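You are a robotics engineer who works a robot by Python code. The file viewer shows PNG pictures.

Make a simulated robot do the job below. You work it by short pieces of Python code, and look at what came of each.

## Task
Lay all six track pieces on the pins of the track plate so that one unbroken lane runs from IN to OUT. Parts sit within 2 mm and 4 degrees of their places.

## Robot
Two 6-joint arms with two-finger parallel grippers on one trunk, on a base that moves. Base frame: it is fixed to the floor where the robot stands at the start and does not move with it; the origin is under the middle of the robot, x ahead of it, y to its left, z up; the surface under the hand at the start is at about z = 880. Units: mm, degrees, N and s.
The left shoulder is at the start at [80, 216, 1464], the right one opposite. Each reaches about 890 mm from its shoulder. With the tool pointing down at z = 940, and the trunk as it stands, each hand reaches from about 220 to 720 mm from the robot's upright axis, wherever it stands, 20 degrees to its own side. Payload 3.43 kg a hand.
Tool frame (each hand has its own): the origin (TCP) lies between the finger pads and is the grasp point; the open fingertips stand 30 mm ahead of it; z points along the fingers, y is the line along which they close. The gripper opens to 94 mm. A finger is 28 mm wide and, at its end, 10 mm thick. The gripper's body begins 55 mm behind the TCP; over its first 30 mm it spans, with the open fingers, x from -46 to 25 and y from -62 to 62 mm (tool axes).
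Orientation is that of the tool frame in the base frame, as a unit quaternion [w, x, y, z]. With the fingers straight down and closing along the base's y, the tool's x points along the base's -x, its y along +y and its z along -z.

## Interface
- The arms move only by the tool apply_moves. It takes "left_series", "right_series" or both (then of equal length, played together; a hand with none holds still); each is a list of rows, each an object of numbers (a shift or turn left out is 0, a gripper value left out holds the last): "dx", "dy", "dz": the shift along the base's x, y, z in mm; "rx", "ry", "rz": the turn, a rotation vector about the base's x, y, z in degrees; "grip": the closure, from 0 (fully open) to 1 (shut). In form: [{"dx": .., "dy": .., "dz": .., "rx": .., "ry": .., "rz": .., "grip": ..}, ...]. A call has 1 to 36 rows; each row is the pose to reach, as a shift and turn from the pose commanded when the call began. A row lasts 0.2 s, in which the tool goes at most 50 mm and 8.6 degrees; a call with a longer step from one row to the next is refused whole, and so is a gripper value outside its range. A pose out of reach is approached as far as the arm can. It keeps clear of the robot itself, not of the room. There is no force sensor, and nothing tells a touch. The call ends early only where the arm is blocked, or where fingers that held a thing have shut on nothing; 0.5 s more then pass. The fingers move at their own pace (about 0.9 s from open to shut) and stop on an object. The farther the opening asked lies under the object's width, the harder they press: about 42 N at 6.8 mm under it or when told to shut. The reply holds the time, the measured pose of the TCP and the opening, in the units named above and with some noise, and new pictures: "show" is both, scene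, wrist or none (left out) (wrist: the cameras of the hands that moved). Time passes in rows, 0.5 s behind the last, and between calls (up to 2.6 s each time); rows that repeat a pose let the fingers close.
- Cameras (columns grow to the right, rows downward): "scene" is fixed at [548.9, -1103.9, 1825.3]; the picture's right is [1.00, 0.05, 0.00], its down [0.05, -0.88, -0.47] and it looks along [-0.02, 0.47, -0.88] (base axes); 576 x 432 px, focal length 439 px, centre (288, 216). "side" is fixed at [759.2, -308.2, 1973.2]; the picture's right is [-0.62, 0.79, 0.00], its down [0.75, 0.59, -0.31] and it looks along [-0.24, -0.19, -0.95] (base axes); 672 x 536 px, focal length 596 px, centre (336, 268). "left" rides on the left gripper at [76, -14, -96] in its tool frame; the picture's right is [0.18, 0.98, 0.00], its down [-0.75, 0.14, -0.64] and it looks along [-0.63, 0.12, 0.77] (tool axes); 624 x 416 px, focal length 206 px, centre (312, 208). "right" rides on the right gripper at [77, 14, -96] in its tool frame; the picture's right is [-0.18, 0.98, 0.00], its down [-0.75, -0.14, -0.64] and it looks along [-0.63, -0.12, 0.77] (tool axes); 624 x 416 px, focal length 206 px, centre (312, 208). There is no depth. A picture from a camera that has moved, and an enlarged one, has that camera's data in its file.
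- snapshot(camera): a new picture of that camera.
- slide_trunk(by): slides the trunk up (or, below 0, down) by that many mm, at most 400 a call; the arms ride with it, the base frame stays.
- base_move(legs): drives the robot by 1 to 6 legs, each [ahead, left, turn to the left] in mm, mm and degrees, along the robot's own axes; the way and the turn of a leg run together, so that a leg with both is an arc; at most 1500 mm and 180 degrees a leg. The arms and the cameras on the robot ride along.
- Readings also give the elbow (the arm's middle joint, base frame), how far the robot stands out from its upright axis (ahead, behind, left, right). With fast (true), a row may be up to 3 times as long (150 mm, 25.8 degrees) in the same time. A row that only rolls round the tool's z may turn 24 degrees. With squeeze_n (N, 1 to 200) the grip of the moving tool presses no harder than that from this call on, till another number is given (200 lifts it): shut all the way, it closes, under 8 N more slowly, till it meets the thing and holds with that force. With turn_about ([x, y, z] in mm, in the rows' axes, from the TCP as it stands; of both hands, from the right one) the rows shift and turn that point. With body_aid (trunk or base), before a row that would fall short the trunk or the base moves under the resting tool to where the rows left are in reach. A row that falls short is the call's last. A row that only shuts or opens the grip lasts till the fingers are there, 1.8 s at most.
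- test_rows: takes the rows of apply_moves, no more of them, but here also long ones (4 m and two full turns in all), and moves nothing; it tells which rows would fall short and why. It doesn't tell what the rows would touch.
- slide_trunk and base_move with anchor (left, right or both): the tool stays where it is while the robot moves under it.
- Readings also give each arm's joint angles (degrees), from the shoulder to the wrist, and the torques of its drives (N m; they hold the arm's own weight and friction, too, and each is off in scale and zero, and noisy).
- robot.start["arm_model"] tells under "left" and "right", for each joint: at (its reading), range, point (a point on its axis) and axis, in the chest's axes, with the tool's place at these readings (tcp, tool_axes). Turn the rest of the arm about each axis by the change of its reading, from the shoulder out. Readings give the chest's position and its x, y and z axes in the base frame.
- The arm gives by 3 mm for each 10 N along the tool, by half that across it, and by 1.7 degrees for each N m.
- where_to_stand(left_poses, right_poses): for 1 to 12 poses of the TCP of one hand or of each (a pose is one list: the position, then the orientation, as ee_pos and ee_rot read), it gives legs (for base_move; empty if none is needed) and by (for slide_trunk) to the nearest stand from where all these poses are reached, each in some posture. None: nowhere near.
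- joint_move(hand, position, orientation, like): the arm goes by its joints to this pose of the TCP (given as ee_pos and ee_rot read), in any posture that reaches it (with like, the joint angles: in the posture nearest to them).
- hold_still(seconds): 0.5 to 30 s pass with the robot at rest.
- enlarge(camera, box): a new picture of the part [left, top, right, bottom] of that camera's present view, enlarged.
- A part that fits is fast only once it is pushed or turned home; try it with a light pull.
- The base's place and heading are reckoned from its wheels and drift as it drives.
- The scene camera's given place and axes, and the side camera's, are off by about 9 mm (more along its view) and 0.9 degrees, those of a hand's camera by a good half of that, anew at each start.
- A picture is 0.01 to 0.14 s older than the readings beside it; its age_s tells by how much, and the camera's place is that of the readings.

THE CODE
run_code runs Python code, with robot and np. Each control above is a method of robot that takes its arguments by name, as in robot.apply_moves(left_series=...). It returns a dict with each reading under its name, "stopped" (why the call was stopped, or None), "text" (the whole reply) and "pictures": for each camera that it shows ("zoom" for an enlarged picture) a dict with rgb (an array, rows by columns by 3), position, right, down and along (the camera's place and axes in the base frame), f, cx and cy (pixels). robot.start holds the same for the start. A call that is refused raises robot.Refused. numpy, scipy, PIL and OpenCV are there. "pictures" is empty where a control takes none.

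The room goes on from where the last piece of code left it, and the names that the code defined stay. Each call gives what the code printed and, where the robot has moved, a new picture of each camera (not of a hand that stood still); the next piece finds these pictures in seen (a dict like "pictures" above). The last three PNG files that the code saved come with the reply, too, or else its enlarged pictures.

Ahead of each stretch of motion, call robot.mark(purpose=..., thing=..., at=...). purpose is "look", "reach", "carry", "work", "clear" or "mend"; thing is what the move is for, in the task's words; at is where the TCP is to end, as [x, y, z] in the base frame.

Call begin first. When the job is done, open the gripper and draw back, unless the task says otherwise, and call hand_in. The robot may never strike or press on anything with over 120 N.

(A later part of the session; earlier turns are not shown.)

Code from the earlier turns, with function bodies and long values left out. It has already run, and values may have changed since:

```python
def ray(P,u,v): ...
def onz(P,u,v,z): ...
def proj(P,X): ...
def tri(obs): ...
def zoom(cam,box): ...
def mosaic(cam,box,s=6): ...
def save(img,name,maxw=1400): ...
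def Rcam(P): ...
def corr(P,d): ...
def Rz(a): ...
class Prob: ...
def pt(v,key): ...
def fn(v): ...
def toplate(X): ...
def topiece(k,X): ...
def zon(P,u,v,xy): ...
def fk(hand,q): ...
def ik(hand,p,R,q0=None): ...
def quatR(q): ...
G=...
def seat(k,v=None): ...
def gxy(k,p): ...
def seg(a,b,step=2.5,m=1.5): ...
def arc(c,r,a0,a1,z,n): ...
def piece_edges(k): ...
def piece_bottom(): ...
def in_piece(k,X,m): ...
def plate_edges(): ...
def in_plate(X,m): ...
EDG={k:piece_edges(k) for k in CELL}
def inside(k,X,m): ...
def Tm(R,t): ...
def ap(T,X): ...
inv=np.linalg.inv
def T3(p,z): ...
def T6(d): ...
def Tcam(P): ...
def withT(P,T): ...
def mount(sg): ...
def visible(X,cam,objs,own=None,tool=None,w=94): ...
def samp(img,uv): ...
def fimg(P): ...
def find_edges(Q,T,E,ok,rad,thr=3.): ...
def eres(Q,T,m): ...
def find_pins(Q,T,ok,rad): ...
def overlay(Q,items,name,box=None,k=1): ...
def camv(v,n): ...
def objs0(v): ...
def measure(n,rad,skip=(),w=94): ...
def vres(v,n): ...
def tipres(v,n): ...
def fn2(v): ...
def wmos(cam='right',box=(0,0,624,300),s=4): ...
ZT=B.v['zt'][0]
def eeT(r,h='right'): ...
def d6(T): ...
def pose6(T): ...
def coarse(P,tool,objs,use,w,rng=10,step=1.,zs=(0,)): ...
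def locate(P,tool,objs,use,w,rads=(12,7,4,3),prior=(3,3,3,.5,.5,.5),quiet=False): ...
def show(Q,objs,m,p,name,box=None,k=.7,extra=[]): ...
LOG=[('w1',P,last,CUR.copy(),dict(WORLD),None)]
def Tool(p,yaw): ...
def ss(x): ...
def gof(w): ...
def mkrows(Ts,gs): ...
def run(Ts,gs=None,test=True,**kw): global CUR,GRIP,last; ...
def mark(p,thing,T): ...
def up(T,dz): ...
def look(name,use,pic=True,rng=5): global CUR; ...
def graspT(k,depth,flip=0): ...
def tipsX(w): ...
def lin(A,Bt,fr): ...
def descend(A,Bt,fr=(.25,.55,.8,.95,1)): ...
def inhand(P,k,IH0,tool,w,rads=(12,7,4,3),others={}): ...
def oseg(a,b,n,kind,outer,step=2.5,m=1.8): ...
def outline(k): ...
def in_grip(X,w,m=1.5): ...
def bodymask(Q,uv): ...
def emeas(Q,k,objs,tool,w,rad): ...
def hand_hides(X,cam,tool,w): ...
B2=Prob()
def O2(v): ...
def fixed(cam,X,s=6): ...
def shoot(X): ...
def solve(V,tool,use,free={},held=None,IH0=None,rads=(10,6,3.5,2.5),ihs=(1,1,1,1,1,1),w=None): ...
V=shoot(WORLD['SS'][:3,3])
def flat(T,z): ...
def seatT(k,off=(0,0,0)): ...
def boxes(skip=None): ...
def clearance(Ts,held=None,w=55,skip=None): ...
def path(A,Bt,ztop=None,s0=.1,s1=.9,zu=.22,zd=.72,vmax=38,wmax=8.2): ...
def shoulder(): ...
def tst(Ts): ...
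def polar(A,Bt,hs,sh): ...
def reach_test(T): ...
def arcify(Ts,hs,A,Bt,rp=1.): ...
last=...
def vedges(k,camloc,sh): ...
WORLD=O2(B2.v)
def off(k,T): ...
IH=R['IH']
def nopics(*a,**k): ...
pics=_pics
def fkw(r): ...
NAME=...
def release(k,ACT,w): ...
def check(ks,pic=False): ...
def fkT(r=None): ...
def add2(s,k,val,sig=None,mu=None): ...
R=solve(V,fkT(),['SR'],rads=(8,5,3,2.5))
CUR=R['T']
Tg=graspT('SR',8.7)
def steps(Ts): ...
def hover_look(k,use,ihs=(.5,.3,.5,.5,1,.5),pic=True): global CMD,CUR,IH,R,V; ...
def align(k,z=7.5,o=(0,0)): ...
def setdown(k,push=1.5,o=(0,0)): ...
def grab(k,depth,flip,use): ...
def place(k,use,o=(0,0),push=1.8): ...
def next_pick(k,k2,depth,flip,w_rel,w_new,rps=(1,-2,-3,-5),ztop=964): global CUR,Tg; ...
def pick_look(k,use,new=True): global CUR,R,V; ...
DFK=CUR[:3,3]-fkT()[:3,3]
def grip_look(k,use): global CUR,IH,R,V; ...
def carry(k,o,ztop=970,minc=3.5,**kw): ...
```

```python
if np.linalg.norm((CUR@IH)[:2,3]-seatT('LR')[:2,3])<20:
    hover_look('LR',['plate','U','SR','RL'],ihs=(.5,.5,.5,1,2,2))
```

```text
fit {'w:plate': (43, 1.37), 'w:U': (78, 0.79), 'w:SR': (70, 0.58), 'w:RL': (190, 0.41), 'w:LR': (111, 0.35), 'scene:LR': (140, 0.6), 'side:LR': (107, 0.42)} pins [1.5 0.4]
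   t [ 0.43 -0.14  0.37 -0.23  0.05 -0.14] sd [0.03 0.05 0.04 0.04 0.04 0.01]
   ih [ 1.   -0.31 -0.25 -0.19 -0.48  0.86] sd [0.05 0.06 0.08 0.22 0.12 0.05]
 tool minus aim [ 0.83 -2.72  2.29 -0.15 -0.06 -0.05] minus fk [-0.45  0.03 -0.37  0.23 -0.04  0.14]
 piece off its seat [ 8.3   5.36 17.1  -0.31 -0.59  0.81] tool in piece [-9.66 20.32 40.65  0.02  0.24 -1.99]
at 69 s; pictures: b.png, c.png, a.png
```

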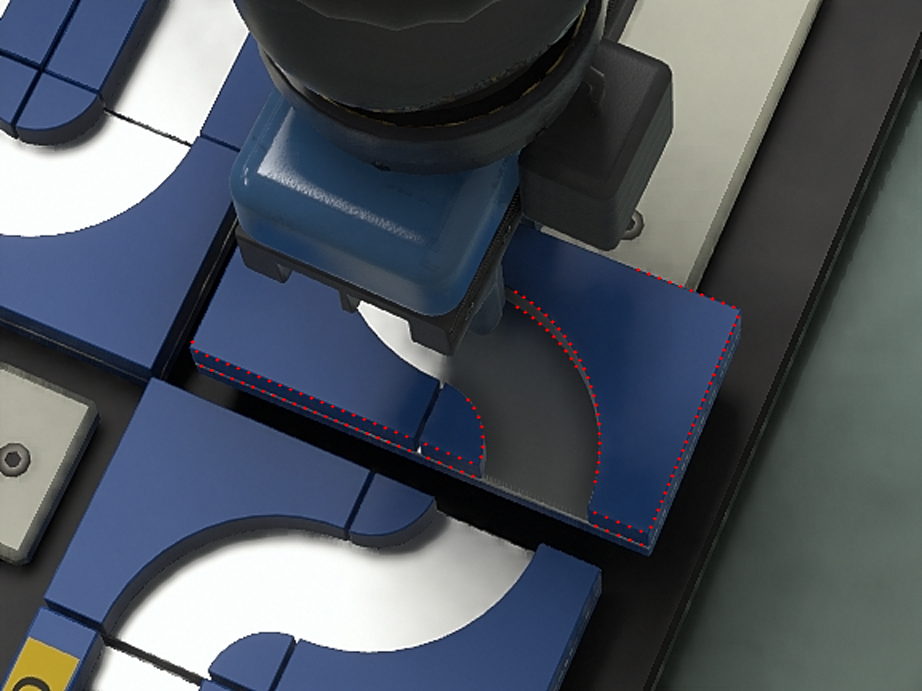

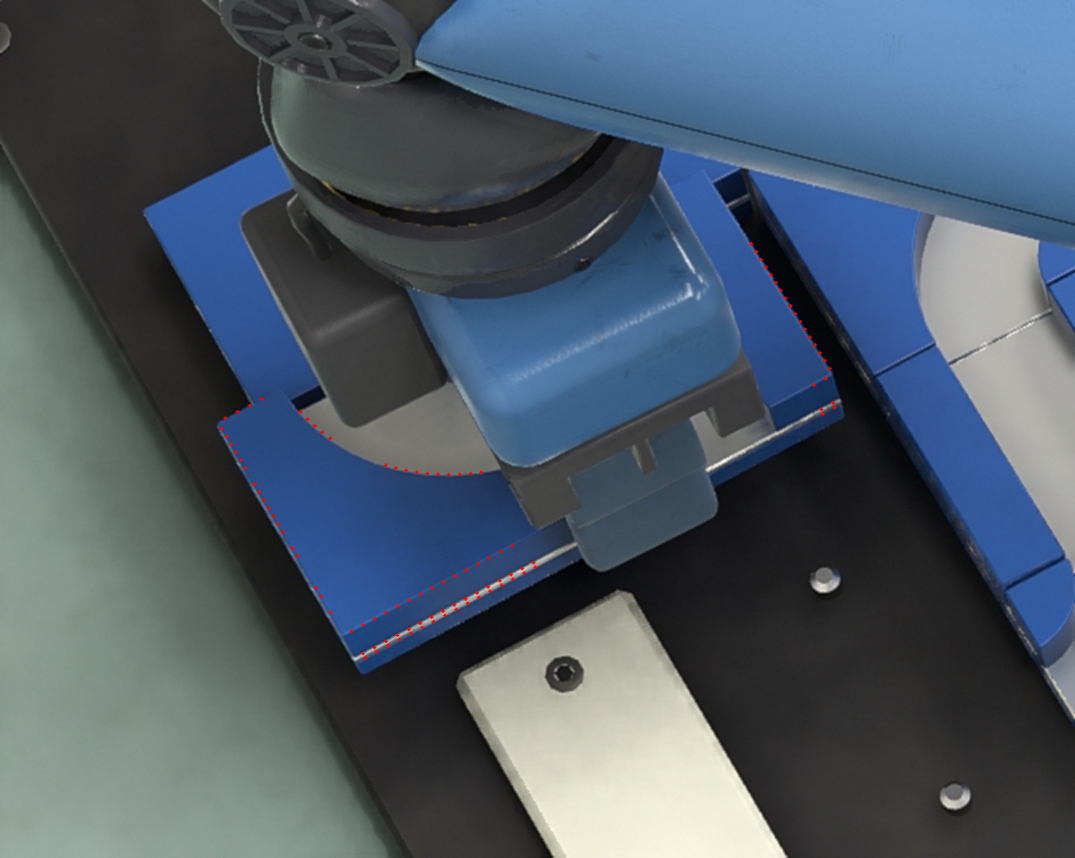

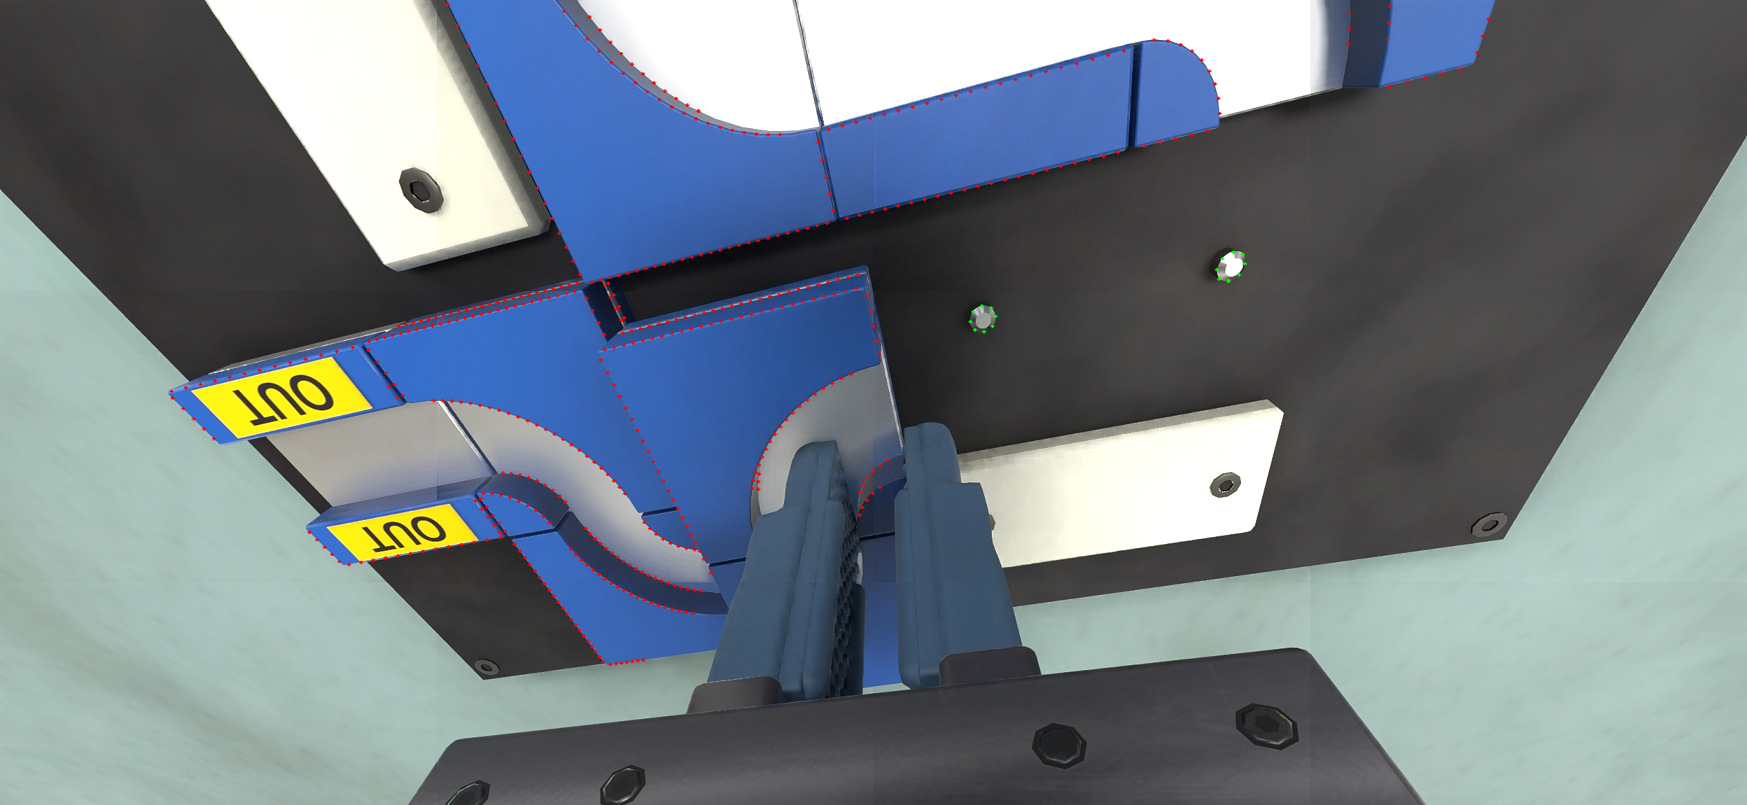

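```python
place('LR',['plate','U','SR','RL'],(.3,.6))
```

```text
3 rows; stopped None t 70.3 aim [ 482.38 -805.25  939.68    0.1     0.21  -22.95] ee [ 481.8  -806.4   938.2     0.29    0.29  -23.18] w 14.6 
 q [77.9, 10.8, 0.0, 90.9, -0.1, -102.1, -38.6] tq [-0.96, 12.09, 0.24, 8.2, -0.31, -0.07, 0.07] trunk [-796.0, 44.0]
 fit {'w:plate': (42, 0.67), 'w:U': (88, 0.67), 'w:SR': (77, 0.7), 'w:RL': (162, 0.63), 'w:LR': (110, 0.36), 'scene:LR': (108, 0.42), 'side:LR': (113, 0.74)} pins [0.7 0.6]
   t [-0.04 -0.35  0.28 -0.14  0.   -0.2 ] sd [0.03 0.04 0.03 0.03 0.04 0.01]
   ih [-0.05  0.03  0.07  0.14 -0.08 -0.02] sd [0.06 0.05 0.08 0.16 0.12 0.06]
 tool minus aim [ 0.47 -0.71 -1.16  0.14  0.07  0.26] minus fk [-0.1  -0.34 -0.28  0.13 -0.05  0.2 ]
 piece off its seat [0.95 0.26 6.45 0.24 0.04 0.24] tool in piece [-9.56 20.39 40.54 -0.12  0.32 -1.98]
6 rows; stopped None t 71.6 aim [ 482.   -805.68  930.18    0.      0.34  -22.93] ee [ 481.3  -804.9   931.5    -0.2     0.16  -23.65] w 14.6 
 q [77.8, 10.3, 0.0, 90.4, -0.4, -100.6, -38.0] tq [-0.79, 9.37, 0.53, 6.17, 0.05, -0.2, 0.07] trunk [-796.0, 44.0]
 fit {'w:plate': (40, 1.38), 'w:U': (92, 0.33), 'w:SR': (76, 0.54), 'w:RL': (165, 0.35), 'w:LR': (84, 0.25), 'scene:LR': (133, 0.57), 'side:LR': (114, 0.69)} pins [0.3 0.5]
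   t [ 0.35 -0.15  0.19 -0.2   0.05 -0.14] sd [0.02 0.04 0.03 0.03 0.04 0.01]
   ih [ 0.44 -0.12 -0.02 -0.08 -0.25  0.62] sd [0.07 0.05 0.08 0.18 0.13 0.06]
 tool minus aim [-0.1   0.63  1.97 -0.27 -0.02 -0.37] minus fk [-0.38  0.   -0.19  0.21 -0.04  0.14]
 piece off its seat [ 0.07  0.2   0.26 -0.32 -0.36  0.25] tool in piece [-9.6  20.56 40.64 -0.04  0.57 -2.59]
at 72 s; pictures: scene, right, side, b.png, c.png, a.png
```

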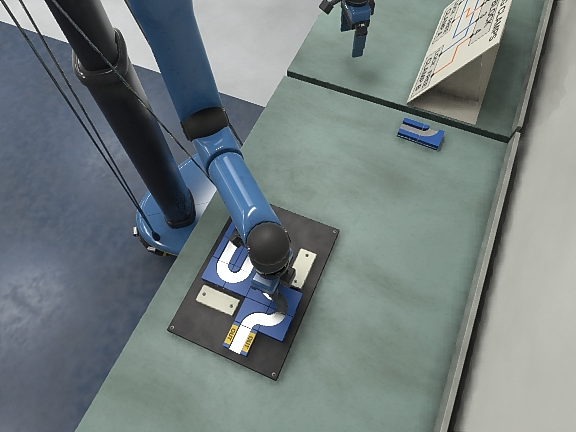

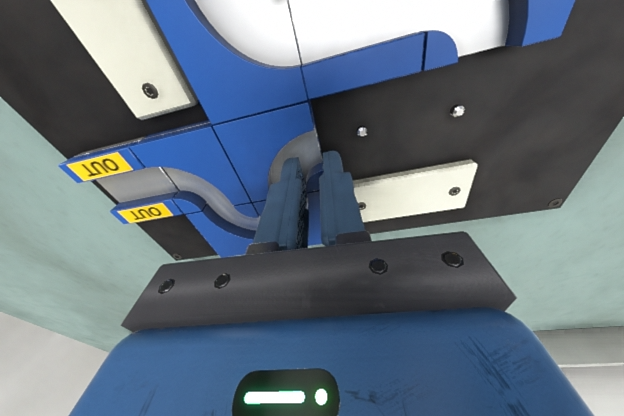

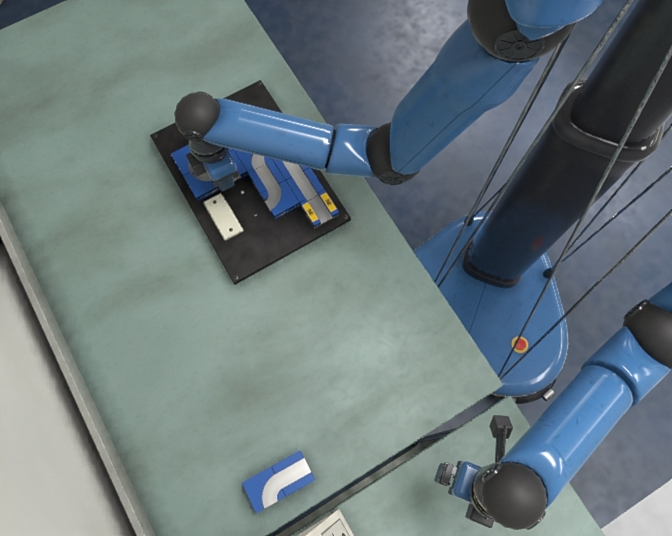

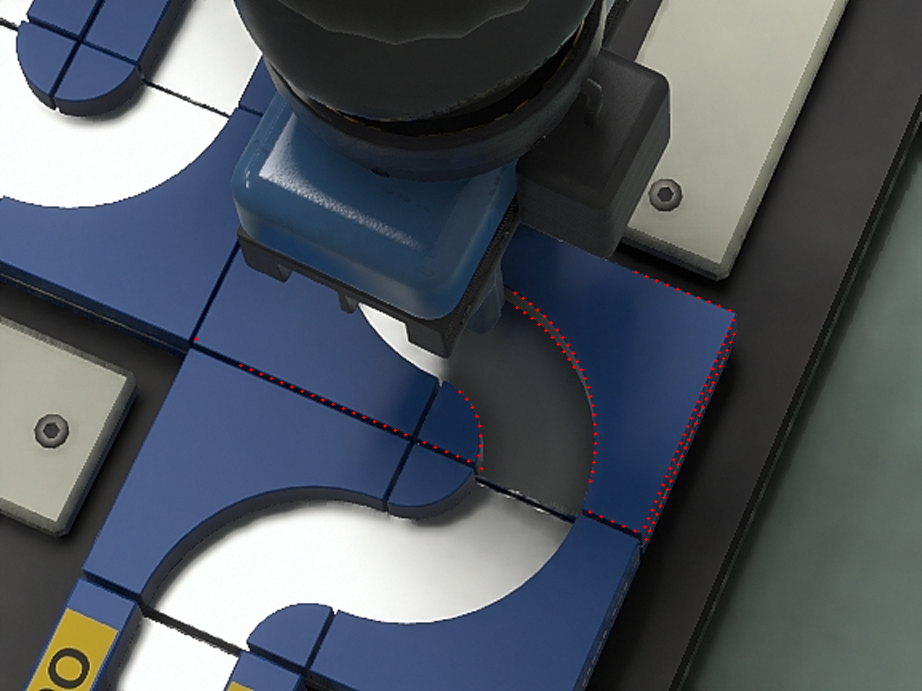

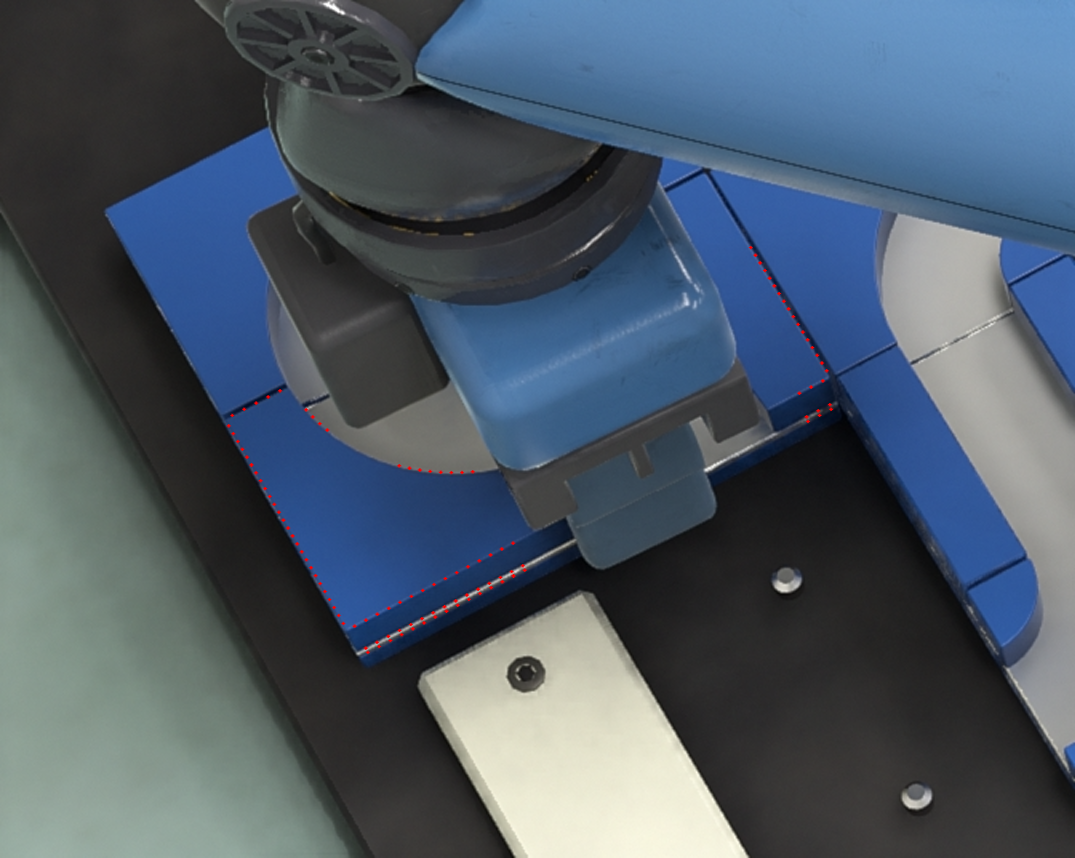

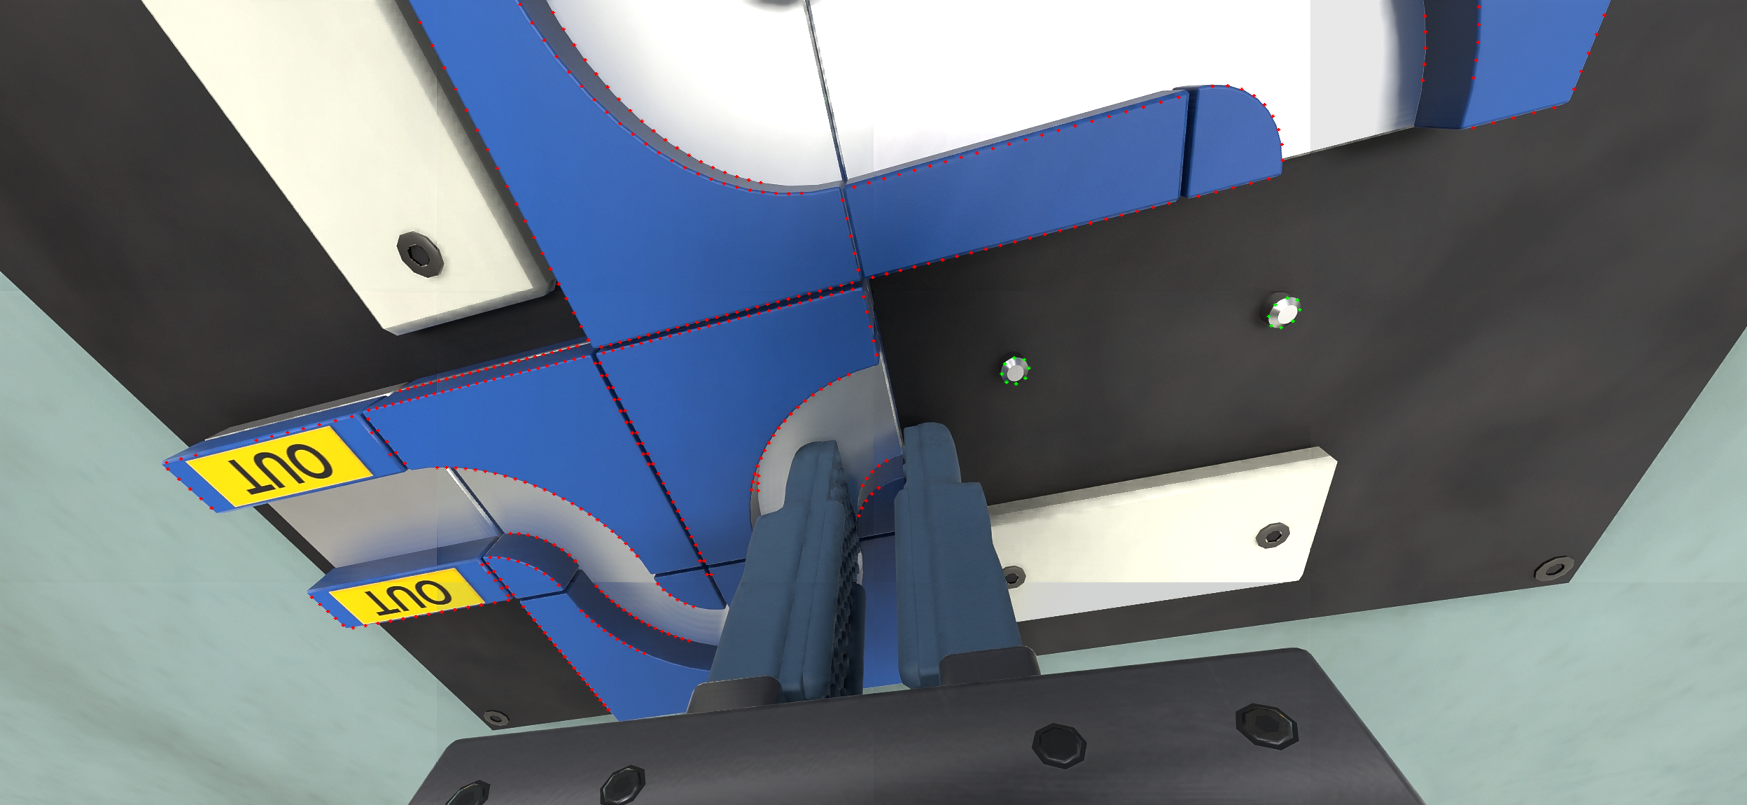

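```python
next_pick('LR','SL',7.5,0,21,27,ztop=966)
```

```text
every row is in reach [(0.0, 'LR'), (2.7, 'LR'), (18.6, 'LR'), (26.7, 'LR'), (34.4, 'blank'), (34.6, 'blank'), (40.9, 'blank'), (43.6, 'plate'), (48.8, 'plate'), (75.5, 'plate'), (110.6, 'plate'), (112.7, 'SL'), (76.2, 'SL'), (45.5, 'SL'), (32.2, 'SL'), (23.5, 'SL'), (14.2, 'SL'), (11.0, 'SL')] 41.484377199544724 [array([0. , 0. , 7.3]), array([ 0. ,  0. , 24.9]), array([20.3, 25.4, 33.8])]
2 rows; stopped None t 72.6 aim [ 481.9  -805.05  931.65   -0.26    0.32  -23.3 ] ee [ 481.7  -804.4   930.9     0.29    0.29  -23.65] w 20.7 
 q [77.8, 10.4, 0.0, 90.0, -0.2, -100.8, -38.1] tq [0.11, 11.21, 0.27, 7.69, -0.09, -0.02, -0.03] trunk [-796.0, 44.0]
18 rows; stopped None t 76.6 aim [ 824.11 -376.29  938.94    0.      0.    -23.45] ee [ 822.2  -376.    938.3     0.16    0.2   -23.77] w 26.7 
 q [9.9, 32.4, 0.0, 58.0, 0.2, -90.6, 29.8] tq [0.29, 16.08, 0.5, 7.58, -0.09, 0.11, -0.03] trunk [-796.0, 44.0]
at 77 s; pictures: scene, right, side
```

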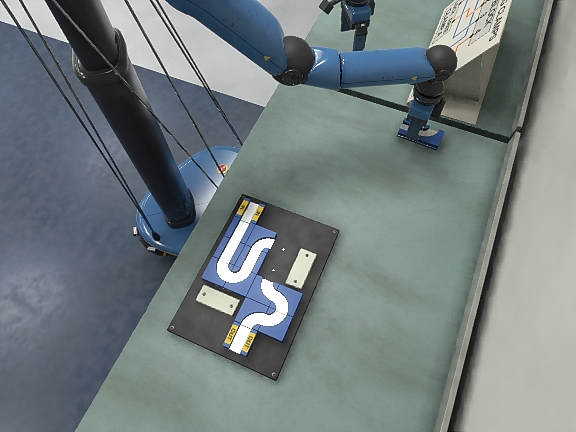

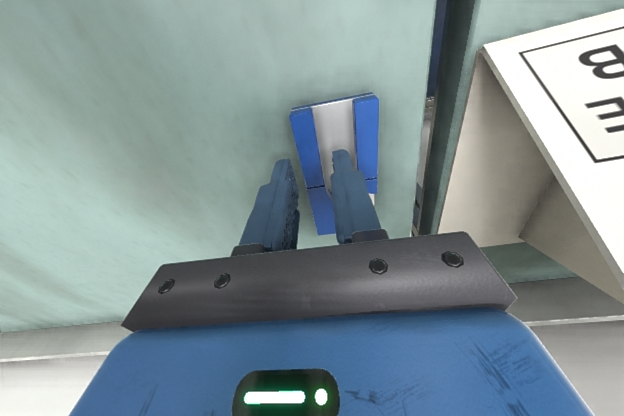

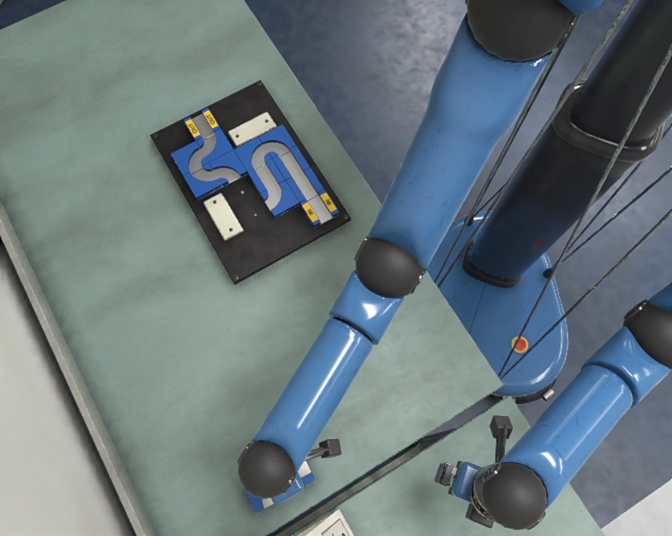

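```python
if np.linalg.norm(CUR[:2,3]-Tg[:2,3])<10:
    check(['SS','SR','U','RL','LR'])
    pick_look('SL',['SL'])
```

```text
SS off seat [ 0.35  0.33  0.43 -0.35 -0.62 -0.05] [(242, 0.16), (234, 0.39)]
SR off seat [ 0.17 -0.44  0.87 -0.57 -0.5   0.2 ] [(265, 0.32), (268, 0.27)]
U off seat [-0.12  0.16  0.36 -0.31  0.07  0.24] [(236, 0.52), (212, 0.14)]
RL off seat [-0.09  0.31  0.35 -0.21  0.05  0.01] [(230, 0.26), (186, 0.14)]
LR off seat [-0.05  0.43  0.38  0.11  0.21 -0.04] [(195, 0.37), (274, 0.37)]
[1.5 0.5 1. ]
 fit {'w:SL': (130, 0.39)} pins []
   t [ 0.26 -0.12  0.91 -0.04 -0.02  0.04] sd [0.1  0.09 0.13 0.1  0.1  0.05]
 tool in piece [-17.08 -17.75  59.46  -0.08   0.23   0.14] minus fk [ 1.2   0.49  0.09  0.03 -0.04 -0.04]
at 77 s; pictures: a.png, b.png
```

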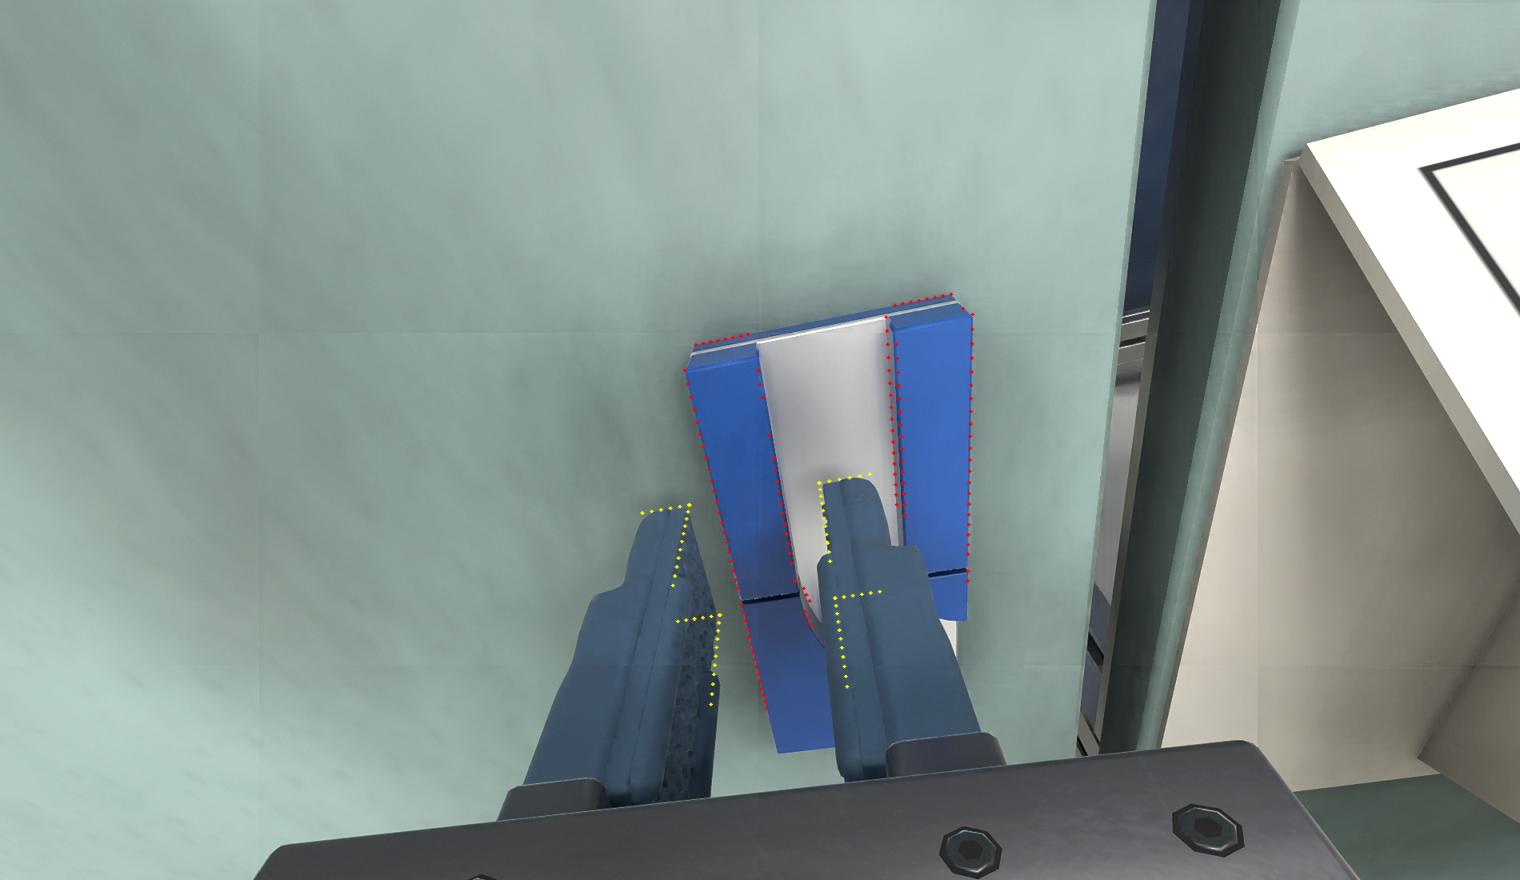

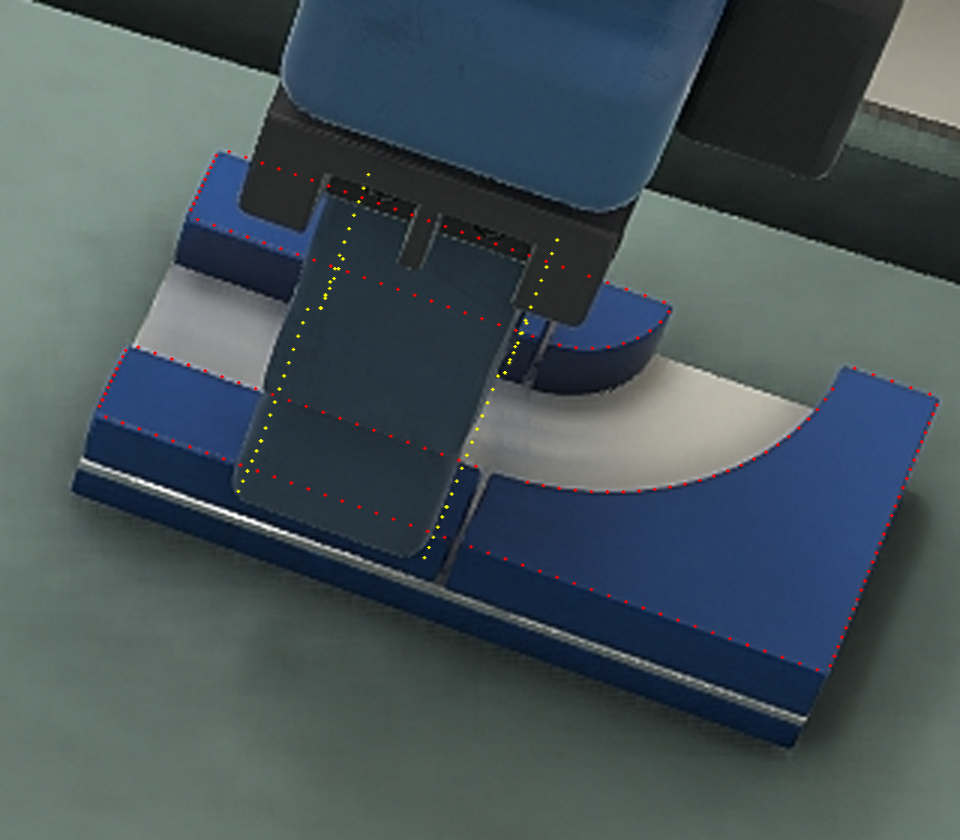

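```python
t1=CUR.copy();t1[:3,3]+=WORLD['SL'][:3,0]*-1.8
R=solve(V,t1,['SL'],rads=(4,3,2.5));CUR=R['T'];e=pose6(inv(WORLD['SL'])@CUR);print(e)
DFK=CUR[:3,3]-fkT()[:3,3];print(DFK)
if len(R['M']['w','SL'])>135:
    G['SL']=((-16,-20.25),(2,.5),90)
    grab('SL',7.6,0,[])
```

```text
fit {'w:SL': (143, 0.45)} pins []
   t [ 0.01 -0.03  0.1  -0.04 -0.04  0.02] sd [0.09 0.09 0.13 0.1  0.1  0.05]
[-18.89 -17.78  59.36  -0.04   0.2    0.11]
[-0.46  1.19 -0.01]
6 rows; stopped None t 78.3 aim [ 823.19 -375.89  920.34   -0.      0.    -23.45] ee [ 824.4  -379.8   919.1     0.18   -0.27  -23.65] w 13.9 
 q [10.3, 33.0, 0.0, 53.6, 0.2, -86.3, 29.4] tq [-0.12, 16.36, 0.41, 7.64, -0.18, 0.03, 0.02] trunk [-796.0, 44.0]
 fit {'w:SL': (123, 0.31), 'scene:SL': (169, 0.18), 'side:SL': (25, 0.19)} pins []
   t [-0.05 -0.14  0.08 -0.02 -0.   -0.01] sd [0.1  0.23 0.33 0.1  0.09 0.1 ]
   ih [-0.12 -0.26  0.22 -0.4   0.15  0.01] sd [0.06 0.07 0.14 0.24 0.14 0.06]
 tool minus aim [ 0.5  -0.31 -0.23  0.06 -0.22  0.17] moved on table [-0.07 -0.38  0.14 -0.38  0.14  0.02] tool in piece [-15.46 -20.22  40.36   0.53  -0.33   0.15]
at 78 s; pictures: scene, right, side, b.png, c.png, a.png
```

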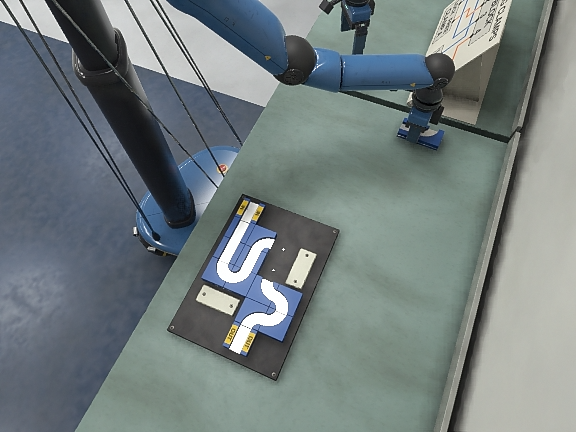

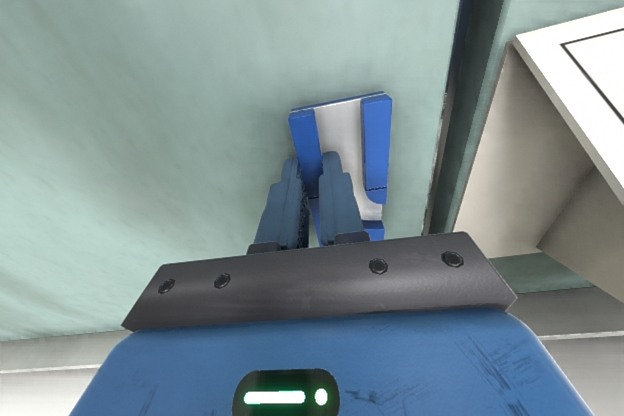

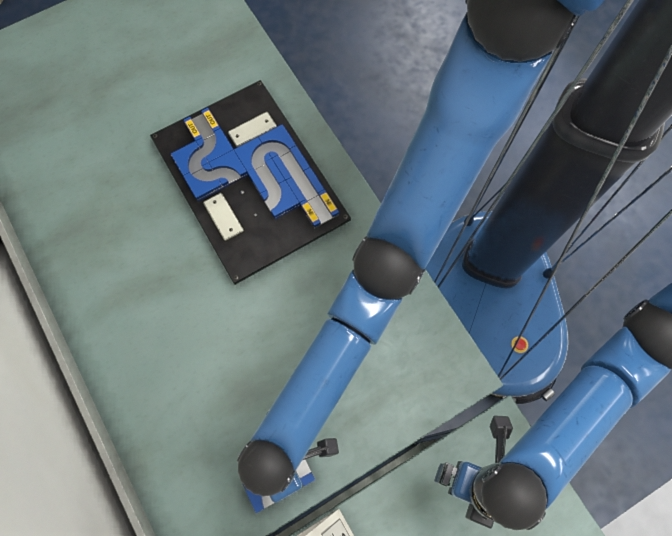

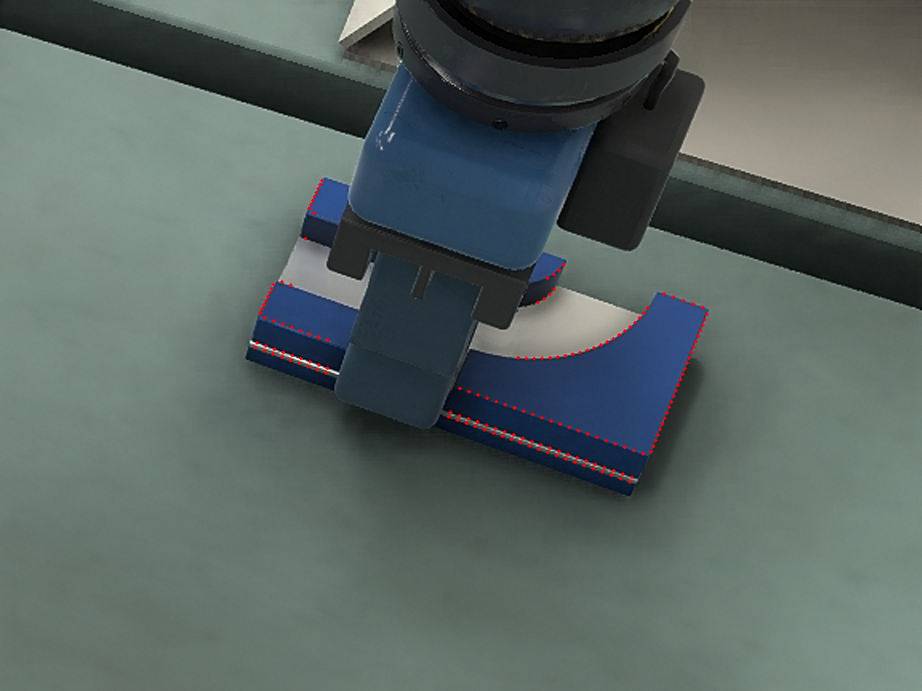

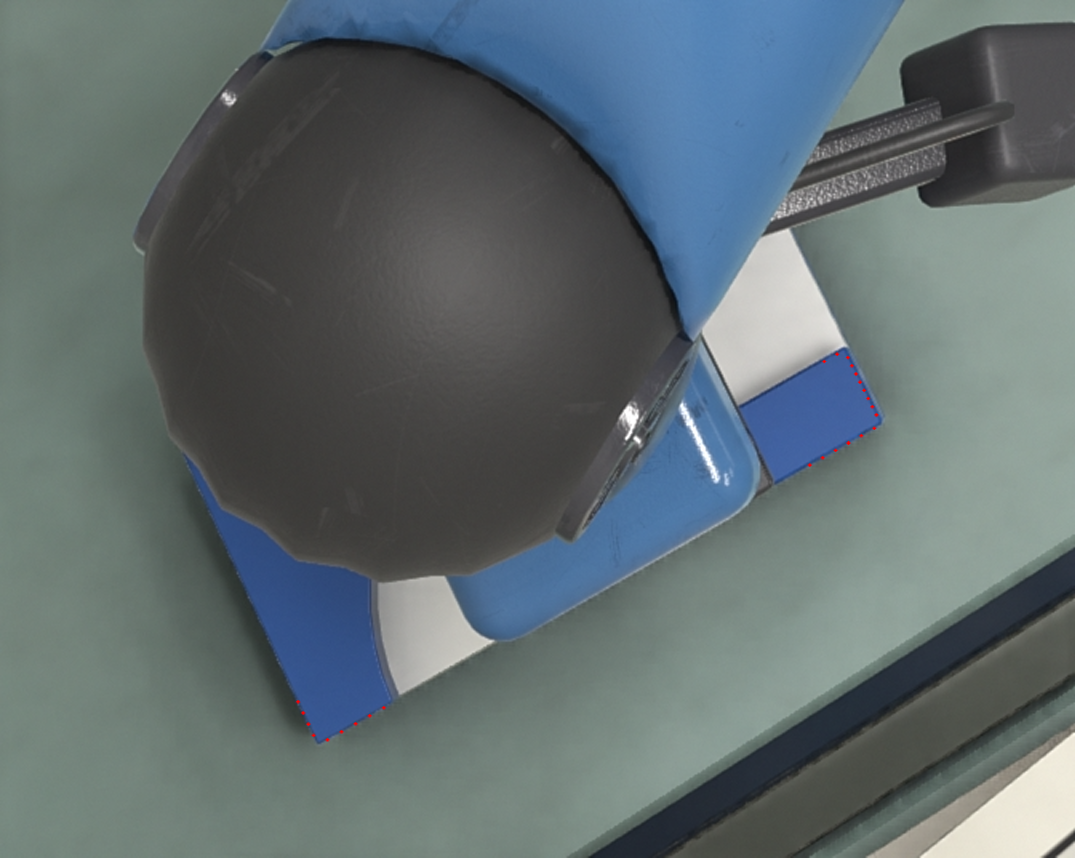

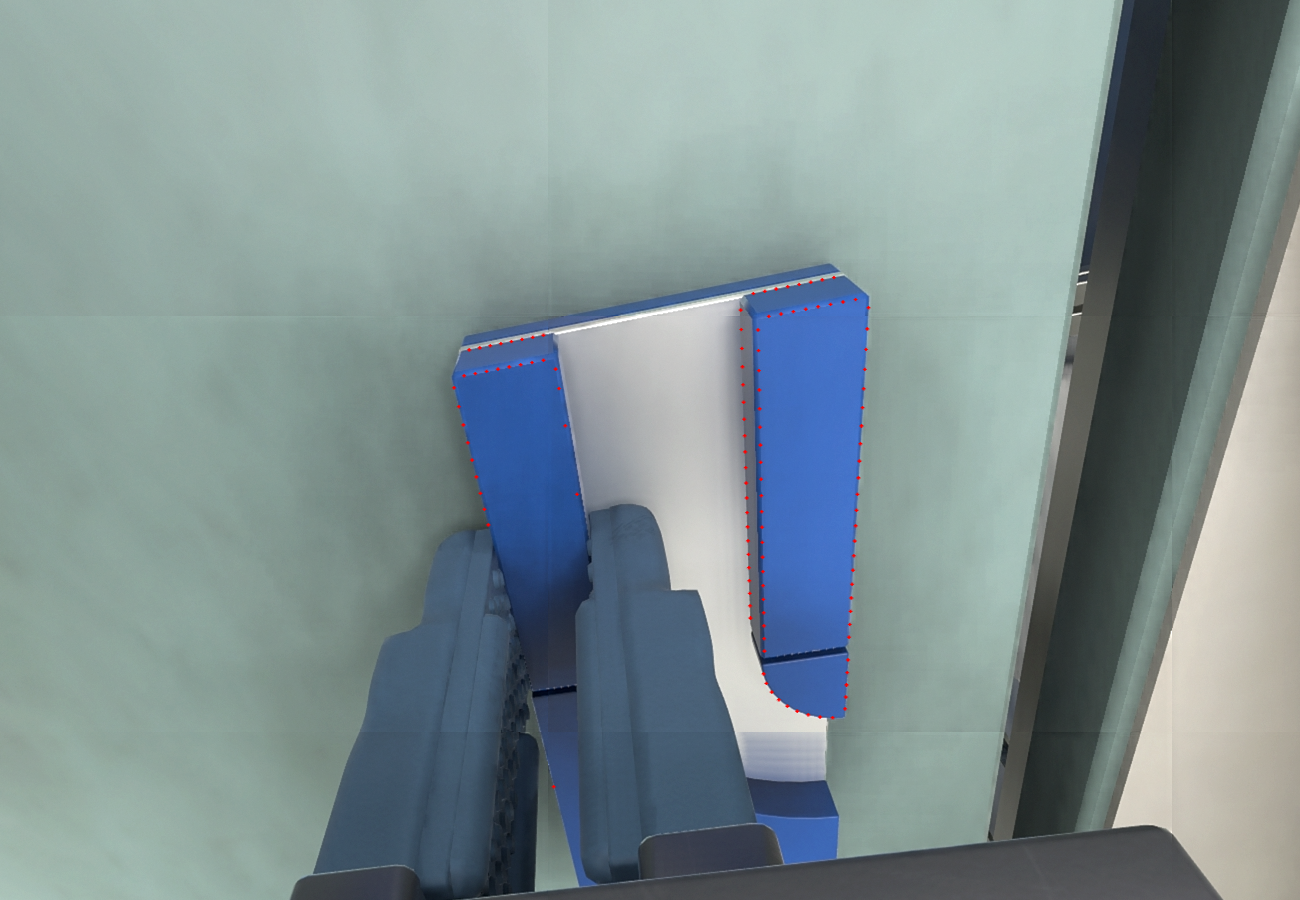

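```python
carry('SL',(3.5,6.5,13),s0=.08,s1=.88,zu=.2,zd=.76)
```

```text
every row is in reach [(322.9, 'plate'), (322.9, 'plate'), (312.9, 'plate'), (280.0, 'plate'), (241.7, 'plate'), (202.5, 'plate'), (164.1, 'plate'), (126.8, 'plate'), (91.0, 'plate'), (58.7, 'plate'), (38.2, 'plate'), (37.2, 'plate'), (31.7, 'blank'), (28.2, 'blank'), (23.7, 'SR'), (18.4, 'SR'), (7.4, 'SR'), (4.6, 'SR'), (4.6, 'SR')] 36.878849267019305 [927, 942, 964, 970, 970, 970, 970, 970, 970, 970, 970, 970, 970, 970, 970, 968, 956, 948, 945]
19 rows; stopped None t 82.4 aim [ 506.48 -756.52  944.8     0.49    0.38   69.19] ee [ 506.1  -758.5   944.7     0.66    0.45   68.49] w 13.8 
 q [71.6, 6.9, 0.0, 97.1, -0.1, -104.8, -124.1] tq [-0.44, 10.07, 0.37, 8.53, -0.18, 0.07, 0.07] trunk [-796.0, 44.0]
at 82 s; pictures: scene, right, side
```

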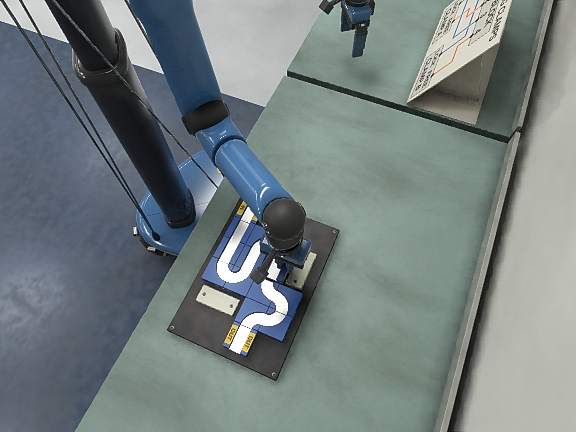

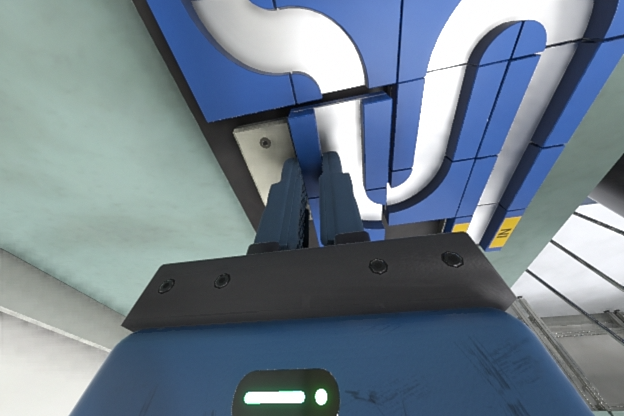

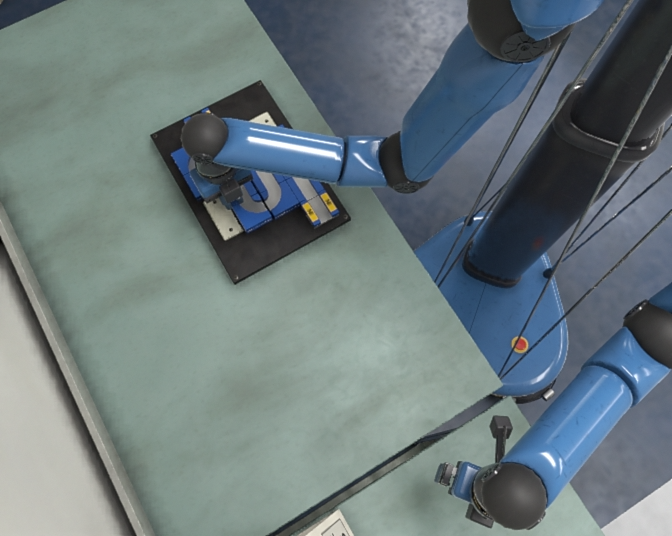

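```python
if np.linalg.norm((CUR@IH)[:2,3]-seatT('SL')[:2,3])<20:
    hover_look('SL',['plate','U','SR','LR','SS'])
```

```text
fit {'w:plate': (22, 1.75), 'w:U': (76, 1.05), 'w:SR': (249, 0.36), 'w:LR': (168, 0.52), 'w:SS': (203, 0.29), 'w:SL': (126, 0.31), 'scene:SL': (43, 0.8), 'side:SL': (167, 0.41)} pins []
   t [ 1.28 -0.35  0.11 -0.17  0.09 -0.06] sd [0.03 0.02 0.04 0.02 0.02 0.01]
   ih [-0.04 -0.02  0.16 -0.05  0.15  0.  ] sd [0.07 0.06 0.08 0.2  0.14 0.04]
 tool minus aim [ 0.6  -4.24  0.38  0.01  0.15 -0.23] minus fk [-0.13 -1.32 -0.12 -0.02  0.19  0.06]
 piece off its seat [ 5.56  2.76 13.58 -0.2   0.1  -0.23] tool in piece [-15.52 -20.23  40.14   0.58  -0.48   0.15]
at 82 s; pictures: b.png, c.png, a.png
```

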